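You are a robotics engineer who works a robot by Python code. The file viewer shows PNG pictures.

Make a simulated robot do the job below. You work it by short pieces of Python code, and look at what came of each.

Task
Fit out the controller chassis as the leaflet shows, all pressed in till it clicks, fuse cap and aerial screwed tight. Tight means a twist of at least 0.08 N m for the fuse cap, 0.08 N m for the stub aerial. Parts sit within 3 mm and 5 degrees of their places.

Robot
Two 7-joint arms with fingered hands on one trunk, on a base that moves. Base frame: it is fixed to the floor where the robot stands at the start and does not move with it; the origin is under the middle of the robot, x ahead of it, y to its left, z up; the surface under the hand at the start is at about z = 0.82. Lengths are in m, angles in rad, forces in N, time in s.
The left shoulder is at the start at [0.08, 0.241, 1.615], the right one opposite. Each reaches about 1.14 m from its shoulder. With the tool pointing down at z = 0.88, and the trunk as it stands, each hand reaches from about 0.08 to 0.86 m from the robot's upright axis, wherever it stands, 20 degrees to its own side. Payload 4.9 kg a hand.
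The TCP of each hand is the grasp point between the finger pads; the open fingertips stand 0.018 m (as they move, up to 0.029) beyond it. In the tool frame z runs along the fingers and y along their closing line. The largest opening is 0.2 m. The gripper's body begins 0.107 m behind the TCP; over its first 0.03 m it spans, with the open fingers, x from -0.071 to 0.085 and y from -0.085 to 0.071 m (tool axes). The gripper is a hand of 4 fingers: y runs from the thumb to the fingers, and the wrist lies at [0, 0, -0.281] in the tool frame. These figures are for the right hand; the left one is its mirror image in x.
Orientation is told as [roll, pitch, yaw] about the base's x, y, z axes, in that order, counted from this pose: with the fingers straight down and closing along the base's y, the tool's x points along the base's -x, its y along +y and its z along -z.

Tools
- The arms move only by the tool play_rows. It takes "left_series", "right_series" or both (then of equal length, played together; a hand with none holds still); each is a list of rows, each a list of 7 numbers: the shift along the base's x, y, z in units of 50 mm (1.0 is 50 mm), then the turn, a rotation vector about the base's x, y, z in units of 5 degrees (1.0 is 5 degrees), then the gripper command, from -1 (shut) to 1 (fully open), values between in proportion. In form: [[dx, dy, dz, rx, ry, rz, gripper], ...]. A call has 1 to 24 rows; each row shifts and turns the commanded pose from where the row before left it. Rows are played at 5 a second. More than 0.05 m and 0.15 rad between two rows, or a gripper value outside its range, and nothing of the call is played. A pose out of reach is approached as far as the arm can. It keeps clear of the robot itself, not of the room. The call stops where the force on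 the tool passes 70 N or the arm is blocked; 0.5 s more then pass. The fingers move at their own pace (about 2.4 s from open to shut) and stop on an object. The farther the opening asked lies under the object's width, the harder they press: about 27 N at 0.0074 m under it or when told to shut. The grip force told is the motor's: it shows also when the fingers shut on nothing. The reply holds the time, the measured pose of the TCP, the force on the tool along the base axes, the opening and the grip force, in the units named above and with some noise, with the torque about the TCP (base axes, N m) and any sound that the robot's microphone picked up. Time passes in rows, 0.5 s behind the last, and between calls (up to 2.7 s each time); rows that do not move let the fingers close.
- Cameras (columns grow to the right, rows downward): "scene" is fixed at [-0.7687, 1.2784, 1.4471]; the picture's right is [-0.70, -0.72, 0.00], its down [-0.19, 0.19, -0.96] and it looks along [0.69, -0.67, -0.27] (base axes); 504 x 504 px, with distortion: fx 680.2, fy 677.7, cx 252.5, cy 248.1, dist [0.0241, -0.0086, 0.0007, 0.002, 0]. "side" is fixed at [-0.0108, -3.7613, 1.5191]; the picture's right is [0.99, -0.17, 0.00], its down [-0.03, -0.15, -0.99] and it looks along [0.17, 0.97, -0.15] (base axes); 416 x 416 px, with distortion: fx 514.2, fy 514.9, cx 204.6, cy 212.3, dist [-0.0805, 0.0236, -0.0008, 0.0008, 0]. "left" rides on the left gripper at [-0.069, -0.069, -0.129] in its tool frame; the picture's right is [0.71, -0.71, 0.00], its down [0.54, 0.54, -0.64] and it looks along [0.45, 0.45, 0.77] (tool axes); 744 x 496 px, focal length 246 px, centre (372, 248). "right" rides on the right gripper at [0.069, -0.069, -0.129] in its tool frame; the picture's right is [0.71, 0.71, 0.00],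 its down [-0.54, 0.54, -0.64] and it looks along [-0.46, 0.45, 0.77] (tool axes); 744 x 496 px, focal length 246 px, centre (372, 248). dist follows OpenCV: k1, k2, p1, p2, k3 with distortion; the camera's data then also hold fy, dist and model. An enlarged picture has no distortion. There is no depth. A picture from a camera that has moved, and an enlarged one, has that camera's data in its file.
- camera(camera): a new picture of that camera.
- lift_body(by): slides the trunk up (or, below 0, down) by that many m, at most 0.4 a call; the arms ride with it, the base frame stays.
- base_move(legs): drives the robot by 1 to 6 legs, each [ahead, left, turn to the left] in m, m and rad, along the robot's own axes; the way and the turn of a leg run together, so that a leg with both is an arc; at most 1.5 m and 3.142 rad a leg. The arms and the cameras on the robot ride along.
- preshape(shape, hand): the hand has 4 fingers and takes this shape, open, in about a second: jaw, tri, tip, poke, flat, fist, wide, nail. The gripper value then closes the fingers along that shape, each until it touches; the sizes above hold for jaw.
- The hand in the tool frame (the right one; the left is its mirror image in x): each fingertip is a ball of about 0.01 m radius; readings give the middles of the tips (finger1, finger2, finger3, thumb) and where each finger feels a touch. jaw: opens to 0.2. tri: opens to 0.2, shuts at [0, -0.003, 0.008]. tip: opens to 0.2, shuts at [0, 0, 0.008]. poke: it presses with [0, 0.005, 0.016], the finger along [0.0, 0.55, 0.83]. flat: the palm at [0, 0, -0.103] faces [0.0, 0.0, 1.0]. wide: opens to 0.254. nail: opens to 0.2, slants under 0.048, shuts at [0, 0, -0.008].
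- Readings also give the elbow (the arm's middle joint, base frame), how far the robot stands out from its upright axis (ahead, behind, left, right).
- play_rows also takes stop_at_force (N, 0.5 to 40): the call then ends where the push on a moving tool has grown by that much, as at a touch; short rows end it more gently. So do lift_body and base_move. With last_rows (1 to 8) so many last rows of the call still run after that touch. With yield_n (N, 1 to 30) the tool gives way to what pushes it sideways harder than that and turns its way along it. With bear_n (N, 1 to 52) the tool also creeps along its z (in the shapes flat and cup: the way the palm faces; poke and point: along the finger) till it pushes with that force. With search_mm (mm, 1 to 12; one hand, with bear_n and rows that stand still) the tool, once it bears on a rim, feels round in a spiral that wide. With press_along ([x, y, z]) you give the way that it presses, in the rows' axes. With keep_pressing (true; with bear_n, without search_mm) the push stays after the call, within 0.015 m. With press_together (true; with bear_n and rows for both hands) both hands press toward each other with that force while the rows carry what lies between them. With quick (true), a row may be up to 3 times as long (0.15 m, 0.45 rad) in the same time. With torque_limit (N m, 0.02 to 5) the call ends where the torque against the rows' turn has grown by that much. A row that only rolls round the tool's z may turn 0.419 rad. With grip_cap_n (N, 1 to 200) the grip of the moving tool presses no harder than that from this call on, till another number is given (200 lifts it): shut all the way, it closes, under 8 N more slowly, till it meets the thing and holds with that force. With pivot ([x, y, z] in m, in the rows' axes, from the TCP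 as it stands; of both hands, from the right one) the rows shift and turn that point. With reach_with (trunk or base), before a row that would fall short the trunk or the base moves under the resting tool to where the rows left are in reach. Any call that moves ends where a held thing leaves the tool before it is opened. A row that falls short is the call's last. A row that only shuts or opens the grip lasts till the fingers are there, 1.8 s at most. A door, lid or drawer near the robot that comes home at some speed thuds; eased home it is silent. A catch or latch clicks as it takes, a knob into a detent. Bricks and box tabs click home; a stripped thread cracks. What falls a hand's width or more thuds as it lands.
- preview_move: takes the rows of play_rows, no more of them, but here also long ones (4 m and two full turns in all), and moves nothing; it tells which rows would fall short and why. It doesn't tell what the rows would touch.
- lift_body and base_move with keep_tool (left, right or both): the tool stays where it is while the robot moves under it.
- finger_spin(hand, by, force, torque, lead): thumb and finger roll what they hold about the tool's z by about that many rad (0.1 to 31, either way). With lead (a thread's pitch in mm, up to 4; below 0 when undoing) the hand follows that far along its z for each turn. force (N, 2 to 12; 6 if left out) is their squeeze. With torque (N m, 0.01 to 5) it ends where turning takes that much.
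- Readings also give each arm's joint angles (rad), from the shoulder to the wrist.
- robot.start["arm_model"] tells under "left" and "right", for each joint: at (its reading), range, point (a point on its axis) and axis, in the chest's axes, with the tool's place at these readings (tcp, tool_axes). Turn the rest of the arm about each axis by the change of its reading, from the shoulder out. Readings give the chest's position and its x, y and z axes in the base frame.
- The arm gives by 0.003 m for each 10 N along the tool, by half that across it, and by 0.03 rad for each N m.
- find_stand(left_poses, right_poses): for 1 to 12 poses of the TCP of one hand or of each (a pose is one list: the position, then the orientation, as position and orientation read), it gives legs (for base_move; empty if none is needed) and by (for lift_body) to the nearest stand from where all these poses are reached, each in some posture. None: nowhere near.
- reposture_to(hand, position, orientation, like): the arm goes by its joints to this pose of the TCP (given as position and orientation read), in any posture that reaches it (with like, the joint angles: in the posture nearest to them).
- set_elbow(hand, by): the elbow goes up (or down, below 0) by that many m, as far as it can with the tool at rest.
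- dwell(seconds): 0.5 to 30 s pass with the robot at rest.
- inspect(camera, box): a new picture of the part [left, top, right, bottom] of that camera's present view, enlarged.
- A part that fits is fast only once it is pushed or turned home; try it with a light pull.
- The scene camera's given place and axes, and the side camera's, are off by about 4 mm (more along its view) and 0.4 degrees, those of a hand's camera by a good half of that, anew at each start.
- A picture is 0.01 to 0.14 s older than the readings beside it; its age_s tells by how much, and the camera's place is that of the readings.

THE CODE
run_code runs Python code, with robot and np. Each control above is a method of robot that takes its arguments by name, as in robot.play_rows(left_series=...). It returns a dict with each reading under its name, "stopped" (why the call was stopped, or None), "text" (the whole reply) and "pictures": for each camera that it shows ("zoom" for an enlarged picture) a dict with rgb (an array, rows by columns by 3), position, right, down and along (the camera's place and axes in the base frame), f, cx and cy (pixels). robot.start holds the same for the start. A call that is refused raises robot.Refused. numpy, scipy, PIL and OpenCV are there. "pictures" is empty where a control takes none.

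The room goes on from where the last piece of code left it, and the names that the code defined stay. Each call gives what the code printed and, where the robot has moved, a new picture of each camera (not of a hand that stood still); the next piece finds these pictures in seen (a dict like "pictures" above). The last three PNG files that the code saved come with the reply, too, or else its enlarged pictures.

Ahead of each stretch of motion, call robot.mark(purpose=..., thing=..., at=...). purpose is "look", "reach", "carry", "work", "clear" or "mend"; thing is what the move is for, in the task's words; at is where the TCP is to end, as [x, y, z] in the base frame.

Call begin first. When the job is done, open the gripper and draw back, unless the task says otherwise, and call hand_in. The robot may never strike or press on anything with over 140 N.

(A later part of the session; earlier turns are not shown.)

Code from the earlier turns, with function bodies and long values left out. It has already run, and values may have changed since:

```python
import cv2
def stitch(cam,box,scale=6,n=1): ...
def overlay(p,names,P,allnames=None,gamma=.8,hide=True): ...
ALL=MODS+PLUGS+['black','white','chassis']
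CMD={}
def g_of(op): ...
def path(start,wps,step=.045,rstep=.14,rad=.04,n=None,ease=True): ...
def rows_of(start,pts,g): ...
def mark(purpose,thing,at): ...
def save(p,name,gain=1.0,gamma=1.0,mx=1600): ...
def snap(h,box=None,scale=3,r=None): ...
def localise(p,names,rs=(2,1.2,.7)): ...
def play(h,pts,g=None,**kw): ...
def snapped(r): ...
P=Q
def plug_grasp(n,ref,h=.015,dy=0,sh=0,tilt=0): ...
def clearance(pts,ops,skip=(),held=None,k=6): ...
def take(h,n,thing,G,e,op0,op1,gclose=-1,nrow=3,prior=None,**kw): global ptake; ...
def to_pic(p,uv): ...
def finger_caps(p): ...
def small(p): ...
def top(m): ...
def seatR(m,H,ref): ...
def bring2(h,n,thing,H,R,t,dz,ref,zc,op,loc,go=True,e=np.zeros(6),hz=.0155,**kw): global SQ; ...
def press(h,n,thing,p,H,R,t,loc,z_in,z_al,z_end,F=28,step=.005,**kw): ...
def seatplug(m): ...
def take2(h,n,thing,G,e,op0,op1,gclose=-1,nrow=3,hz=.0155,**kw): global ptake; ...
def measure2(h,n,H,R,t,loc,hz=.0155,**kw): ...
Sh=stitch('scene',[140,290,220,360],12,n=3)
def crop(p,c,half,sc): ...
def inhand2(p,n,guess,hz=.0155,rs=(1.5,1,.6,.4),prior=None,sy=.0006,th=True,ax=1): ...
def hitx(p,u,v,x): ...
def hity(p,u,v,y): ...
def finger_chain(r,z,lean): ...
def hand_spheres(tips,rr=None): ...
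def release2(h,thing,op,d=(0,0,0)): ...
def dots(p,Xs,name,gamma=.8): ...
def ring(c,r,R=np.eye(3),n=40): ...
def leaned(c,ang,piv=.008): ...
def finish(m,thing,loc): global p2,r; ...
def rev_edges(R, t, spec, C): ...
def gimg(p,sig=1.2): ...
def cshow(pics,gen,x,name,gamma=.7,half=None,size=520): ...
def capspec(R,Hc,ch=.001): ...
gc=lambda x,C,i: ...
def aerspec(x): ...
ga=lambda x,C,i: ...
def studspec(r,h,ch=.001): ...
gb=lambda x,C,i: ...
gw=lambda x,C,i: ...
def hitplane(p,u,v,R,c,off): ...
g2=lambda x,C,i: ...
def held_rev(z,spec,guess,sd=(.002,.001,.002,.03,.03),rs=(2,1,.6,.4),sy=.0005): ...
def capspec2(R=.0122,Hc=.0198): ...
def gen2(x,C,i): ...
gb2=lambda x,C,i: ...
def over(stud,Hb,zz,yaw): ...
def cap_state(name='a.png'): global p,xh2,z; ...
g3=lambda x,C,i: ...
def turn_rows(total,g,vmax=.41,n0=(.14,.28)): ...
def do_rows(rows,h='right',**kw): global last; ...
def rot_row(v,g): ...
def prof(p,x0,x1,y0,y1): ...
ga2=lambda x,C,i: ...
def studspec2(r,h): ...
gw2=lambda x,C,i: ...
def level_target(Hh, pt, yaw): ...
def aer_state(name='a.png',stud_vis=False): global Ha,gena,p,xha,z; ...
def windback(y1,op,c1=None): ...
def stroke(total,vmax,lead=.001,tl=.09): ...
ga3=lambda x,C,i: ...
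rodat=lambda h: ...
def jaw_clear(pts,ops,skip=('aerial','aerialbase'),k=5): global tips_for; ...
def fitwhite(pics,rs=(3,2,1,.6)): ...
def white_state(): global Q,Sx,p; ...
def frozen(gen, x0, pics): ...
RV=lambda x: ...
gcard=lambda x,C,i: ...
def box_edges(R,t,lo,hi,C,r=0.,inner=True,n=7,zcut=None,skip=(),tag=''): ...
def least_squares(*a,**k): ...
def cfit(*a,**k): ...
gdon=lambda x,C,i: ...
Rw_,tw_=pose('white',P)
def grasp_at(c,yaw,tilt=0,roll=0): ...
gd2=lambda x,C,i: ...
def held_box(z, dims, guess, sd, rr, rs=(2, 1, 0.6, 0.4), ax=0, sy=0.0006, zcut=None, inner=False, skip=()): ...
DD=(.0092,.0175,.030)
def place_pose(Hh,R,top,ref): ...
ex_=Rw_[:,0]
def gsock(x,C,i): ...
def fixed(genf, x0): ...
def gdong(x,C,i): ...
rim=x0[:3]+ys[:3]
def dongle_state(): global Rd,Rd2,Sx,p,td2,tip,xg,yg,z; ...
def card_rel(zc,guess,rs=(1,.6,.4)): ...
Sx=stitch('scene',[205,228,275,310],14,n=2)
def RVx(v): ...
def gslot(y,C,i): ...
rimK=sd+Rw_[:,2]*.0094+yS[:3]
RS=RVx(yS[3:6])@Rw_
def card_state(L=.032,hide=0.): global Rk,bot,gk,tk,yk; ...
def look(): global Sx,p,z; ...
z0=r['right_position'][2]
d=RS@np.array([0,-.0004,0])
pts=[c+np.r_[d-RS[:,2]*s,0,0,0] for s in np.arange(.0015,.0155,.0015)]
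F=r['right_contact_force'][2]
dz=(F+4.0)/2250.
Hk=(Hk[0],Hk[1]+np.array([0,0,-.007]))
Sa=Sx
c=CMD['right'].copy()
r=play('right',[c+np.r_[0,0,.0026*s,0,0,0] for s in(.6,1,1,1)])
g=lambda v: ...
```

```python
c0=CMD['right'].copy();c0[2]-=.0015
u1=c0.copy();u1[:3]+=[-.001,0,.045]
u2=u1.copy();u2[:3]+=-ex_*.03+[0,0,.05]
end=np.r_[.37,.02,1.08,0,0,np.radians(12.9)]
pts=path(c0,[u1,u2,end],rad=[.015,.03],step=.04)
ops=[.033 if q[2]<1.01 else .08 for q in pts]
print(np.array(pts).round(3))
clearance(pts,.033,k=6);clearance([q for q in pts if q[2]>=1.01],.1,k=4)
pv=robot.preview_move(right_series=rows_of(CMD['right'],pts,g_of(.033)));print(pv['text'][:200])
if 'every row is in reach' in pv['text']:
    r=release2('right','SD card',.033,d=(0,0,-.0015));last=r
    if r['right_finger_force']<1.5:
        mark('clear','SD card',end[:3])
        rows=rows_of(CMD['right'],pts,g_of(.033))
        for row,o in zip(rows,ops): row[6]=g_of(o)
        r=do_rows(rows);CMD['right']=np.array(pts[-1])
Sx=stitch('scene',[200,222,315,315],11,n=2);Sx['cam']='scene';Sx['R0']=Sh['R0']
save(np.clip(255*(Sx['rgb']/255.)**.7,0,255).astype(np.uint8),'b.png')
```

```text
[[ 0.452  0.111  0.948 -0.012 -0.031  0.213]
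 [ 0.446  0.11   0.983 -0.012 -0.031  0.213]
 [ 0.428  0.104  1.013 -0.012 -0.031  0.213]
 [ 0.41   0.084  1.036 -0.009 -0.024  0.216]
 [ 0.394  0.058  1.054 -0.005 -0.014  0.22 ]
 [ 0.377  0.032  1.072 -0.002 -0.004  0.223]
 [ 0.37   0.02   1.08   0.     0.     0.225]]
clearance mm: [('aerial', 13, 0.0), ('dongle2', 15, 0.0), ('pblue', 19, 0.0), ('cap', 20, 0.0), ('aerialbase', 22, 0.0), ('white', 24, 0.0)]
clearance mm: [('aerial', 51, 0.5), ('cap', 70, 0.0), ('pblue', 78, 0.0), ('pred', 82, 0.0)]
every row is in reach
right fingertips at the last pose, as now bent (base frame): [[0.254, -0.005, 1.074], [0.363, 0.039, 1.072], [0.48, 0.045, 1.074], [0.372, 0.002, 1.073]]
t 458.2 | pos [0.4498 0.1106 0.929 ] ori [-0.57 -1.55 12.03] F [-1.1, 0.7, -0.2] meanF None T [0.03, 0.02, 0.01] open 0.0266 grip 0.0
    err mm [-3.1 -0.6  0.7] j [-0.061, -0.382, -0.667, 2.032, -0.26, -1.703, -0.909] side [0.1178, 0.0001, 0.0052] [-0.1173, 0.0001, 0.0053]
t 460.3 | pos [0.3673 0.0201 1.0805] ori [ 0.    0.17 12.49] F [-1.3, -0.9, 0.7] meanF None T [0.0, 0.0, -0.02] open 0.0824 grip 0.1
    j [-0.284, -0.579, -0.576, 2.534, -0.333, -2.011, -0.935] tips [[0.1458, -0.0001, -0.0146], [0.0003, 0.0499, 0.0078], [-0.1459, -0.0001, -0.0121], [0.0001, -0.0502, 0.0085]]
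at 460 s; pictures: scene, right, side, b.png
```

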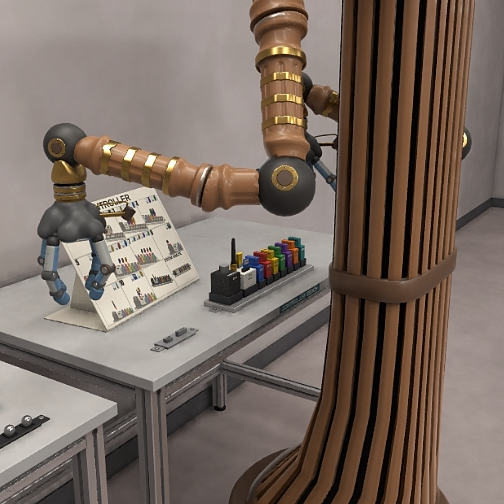

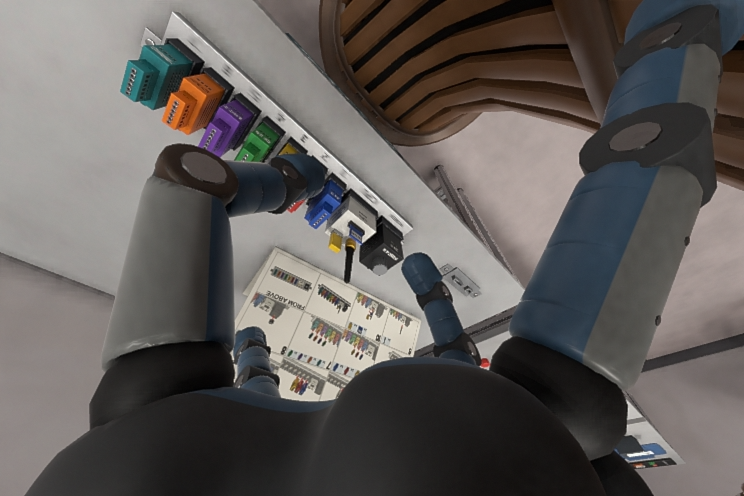

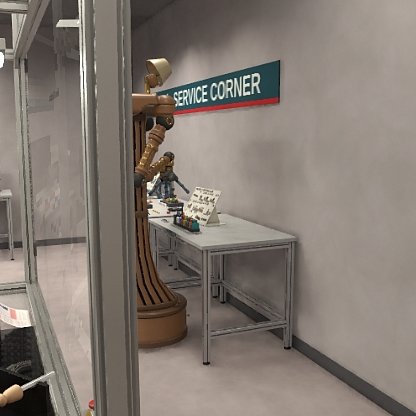

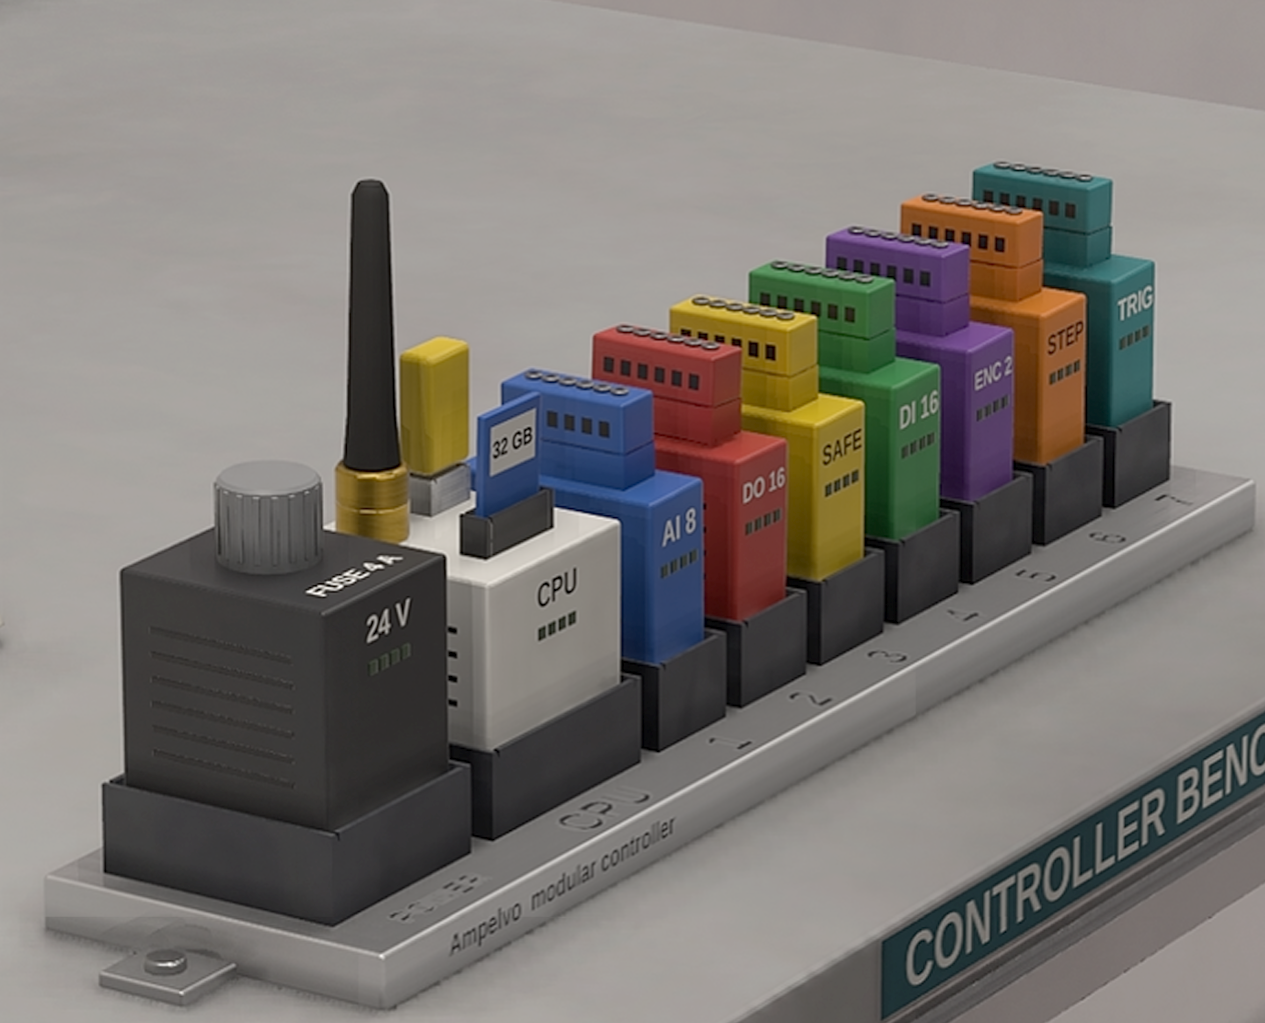

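```python
p=snap('right',[100,0,480,310],4);localise(p,['chassis','black','blue','purple','orange','teal'])
z=snap('right',[315,185,405,290],10);z['d']=p['d'];z['T']=p['T']
Sx=stitch('scene',[205,228,275,310],14,n=2);Sx['cam']='scene';Sx['R0']=Sh['R0']
Q=fitwhite([p,Sx])
def gk2(y,C,i): return box_edges(RVx(y[3:6])@RS,rimK+RS[:,2]*.0225+y[:3],[-.0011,-.01205,-.032],[.0011,.01205,0],C,inner=True,n=11,tag='k2',zcut=-.02)
y=cfit([z,Sx],gk2,np.zeros(6),[.001,.001,.001,.03,.03,.03],rs=(1.2,.8,.5,.4));print('card',(RS.T@y[:3]*1000).round(1),np.degrees(y[3:]).round(1))
cshow([z,Sx],gk2,y,'a.png',size=600,half=160)
def gd3(y,C,i): return box_edges(RVx(y[3:6])@Rw_,rim+Rw_[:,2]*.0305+y[:3],[-DD[0]/2,-DD[1]/2,-DD[2]],[DD[0]/2,DD[1]/2,0],C,r=.0012,inner=False,n=9,tag='d3')
y=cfit([z,Sx],gd3,np.zeros(6),[.001,.001,.001,.03,.03,.03],rs=(1.2,.8,.5,.4));print('dongle',(Rw_.T@y[:3]*1000).round(1),np.degrees(y[3:]).round(1))
cshow([z,Sx],gd3,y,'b.png',size=600,half=160)
L=stitch('right',[235,240,425,400],7);save(np.rot90(np.clip(255*(L['rgb']/255.)**.7,0,255).astype(np.uint8),2).copy(),'c.png')
```

```text
0 right [-0.7  0.8  0.4  0.5  1.  -0.5] chassis:375/0.3 black:62/0.8 blue:40/0.8 purple:42/0.9 orange:54/0.6 teal:61/1.3
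0 right [-0.7  0.8  0.4  0.5  1.  -0.5] white:112/0.6
1 scene [] white:117/0.7
{'white.x': -0.24, 'white.y': -69.96, 'white.z': 14.45, 'white.r': 0.31, 'white.p': 0.03, 'white.a': 0.19}
card [-1.  -0.   1.2] [ 2.7 -1.8  1.8]
dongle [ 0.1  0.4 -0.4] [-1.  -0.5 -0.3]
at 460 s; pictures: a.png, b.png, c.png
```

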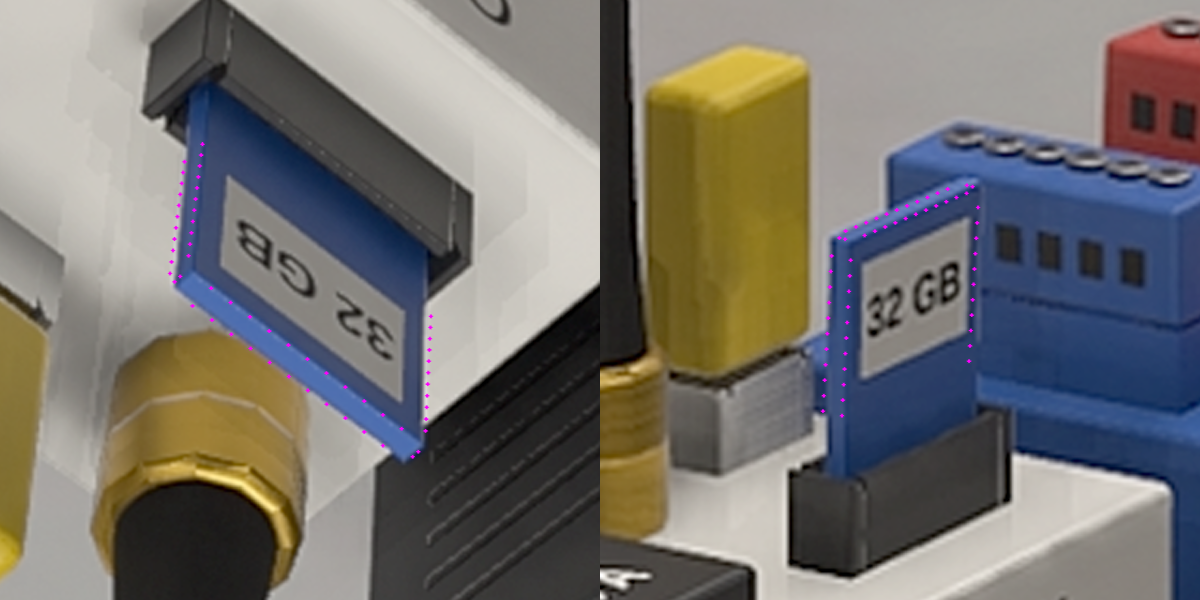

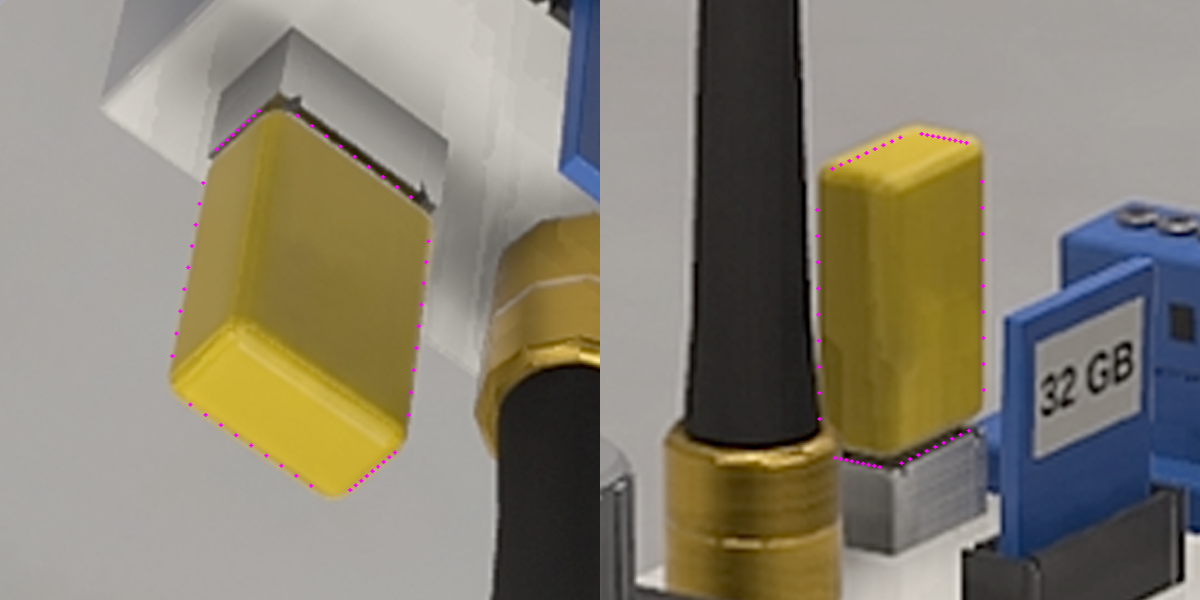

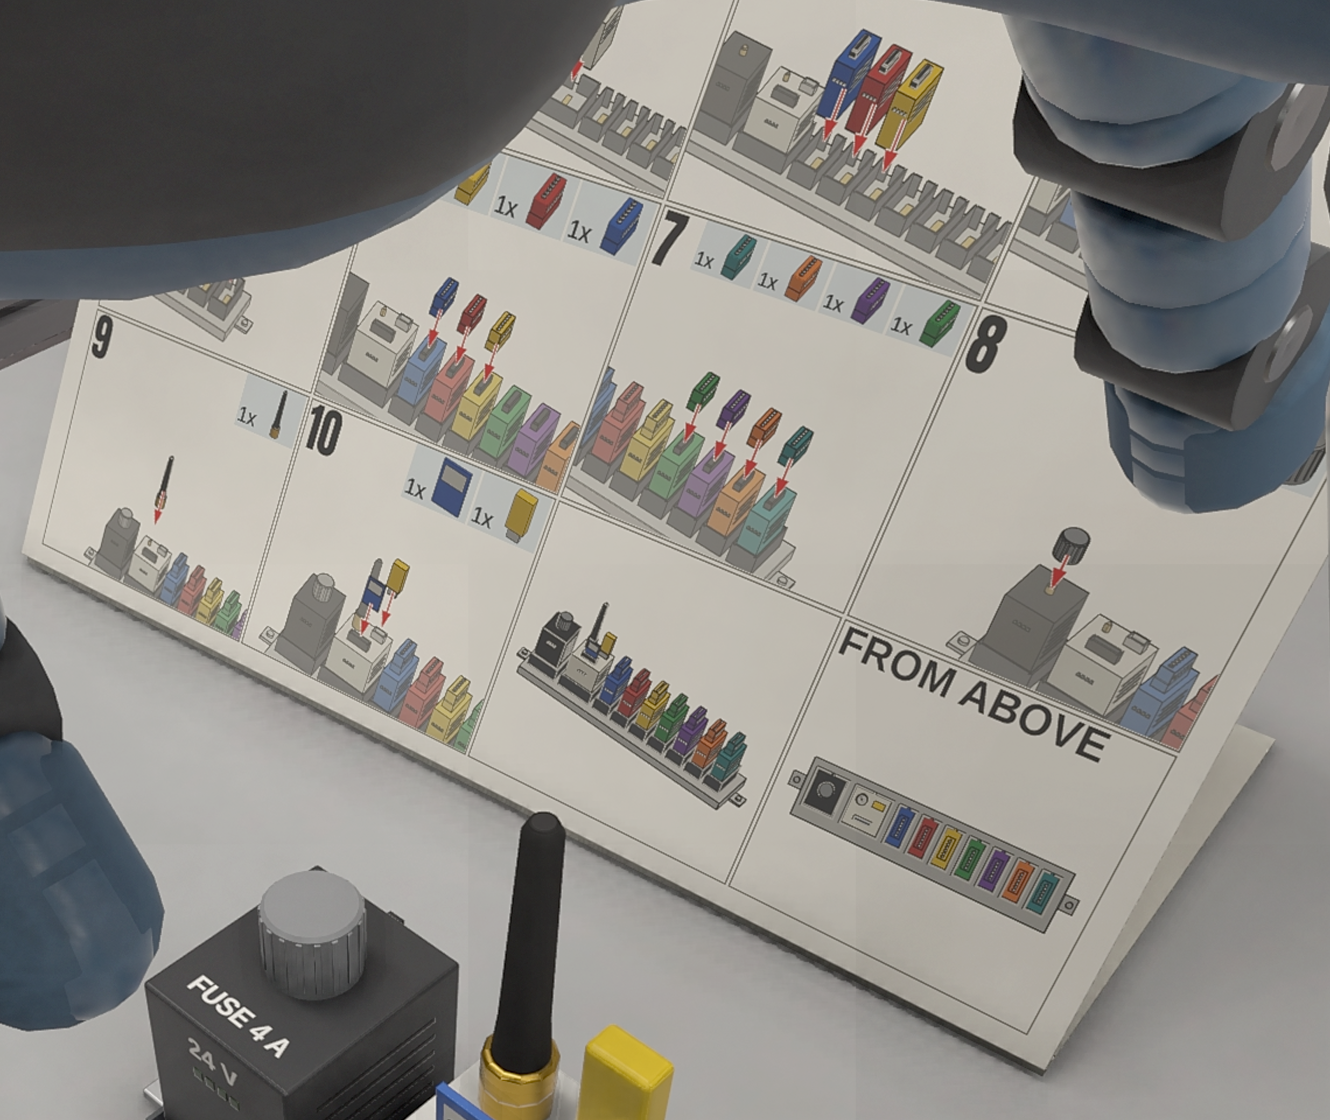

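```python
y0=np.r_[RS@np.array([-.0009,0,.0008]),RS@np.radians([0,-1.8,0])]
def gk2(y,C,i): return box_edges(RVx(y[3:6]+y0[3:])@RS,rimK+RS[:,2]*.0225+y[:3]+y0[:3],[-.0011,-.01205,-.032],[.0011,.01205,0],C,inner=True,n=11,tag='k2',zcut=-.022)
y=cfit([z,Sx],gk2,np.zeros(6),[.0007,.0007,.0007,.01,.01,.01],rs=(.6,.4,.3));print('card',(RS.T@(y[:3]+y0[:3])*1000).round(1),np.degrees(RS.T@(y[3:]+y0[3:])).round(1))
cshow([z,Sx],gk2,y,'a.png',size=600,half=160)
Sw=stitch('scene',[200,222,315,315],11,n=2);Sw['cam']='scene';Sw['R0']=Sh['R0']
save(overlay(Sw,[n for n in ALL if n!='chassis'],P,ALL,gamma=.7),'b.png')
```

```text
card [-1.2  0.1  1.5] [ 0.2 -2.4  0.3]
at 460 s; pictures: a.png, b.png
```

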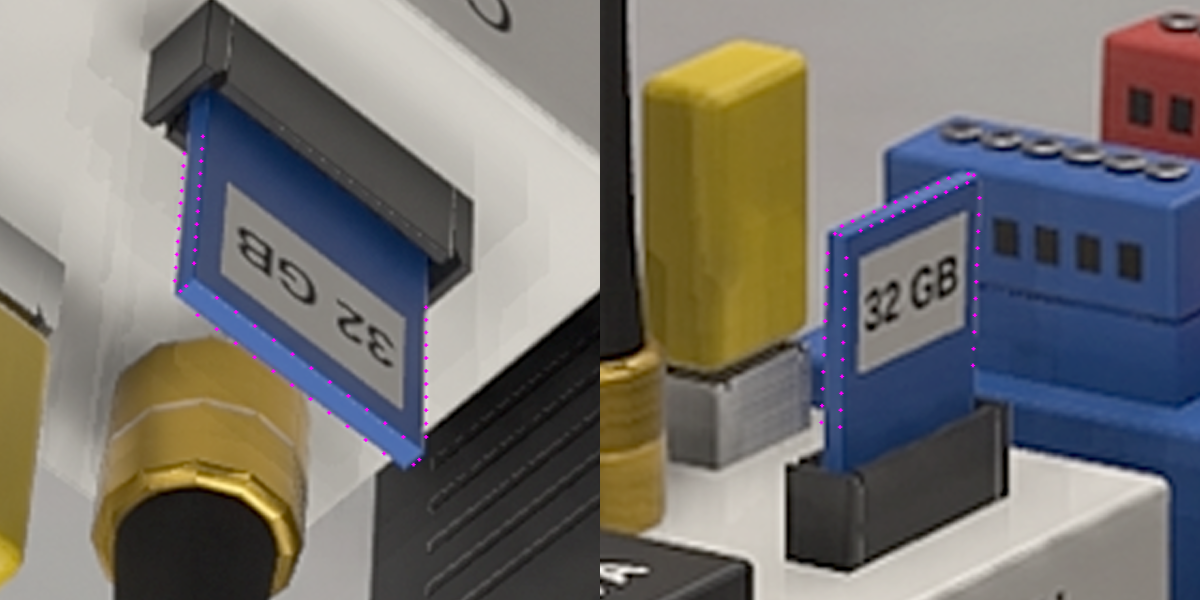

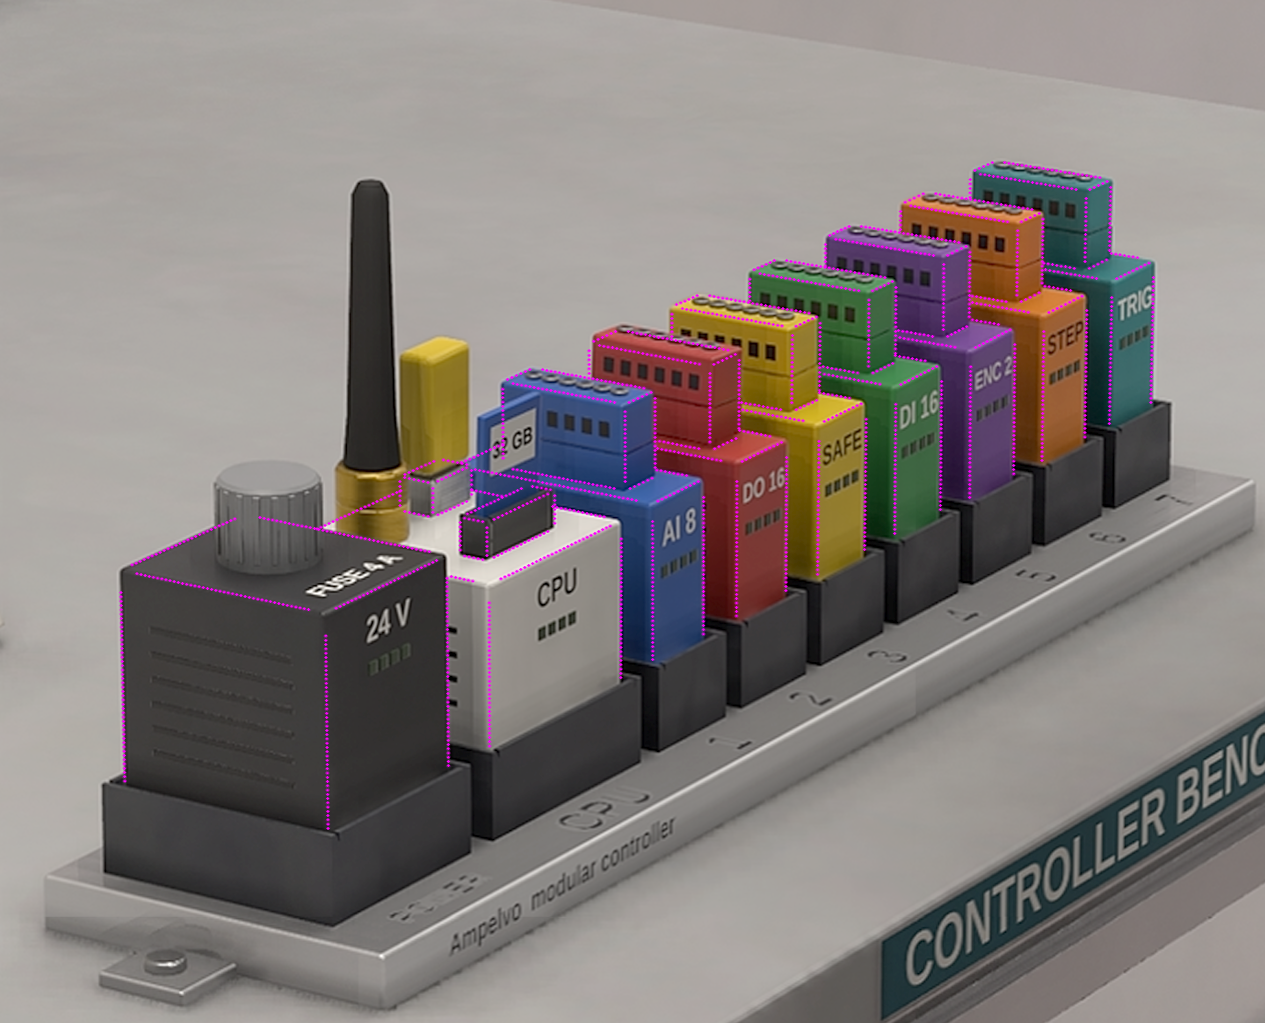

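Request:
hand_in()

```text
Handed in.
```

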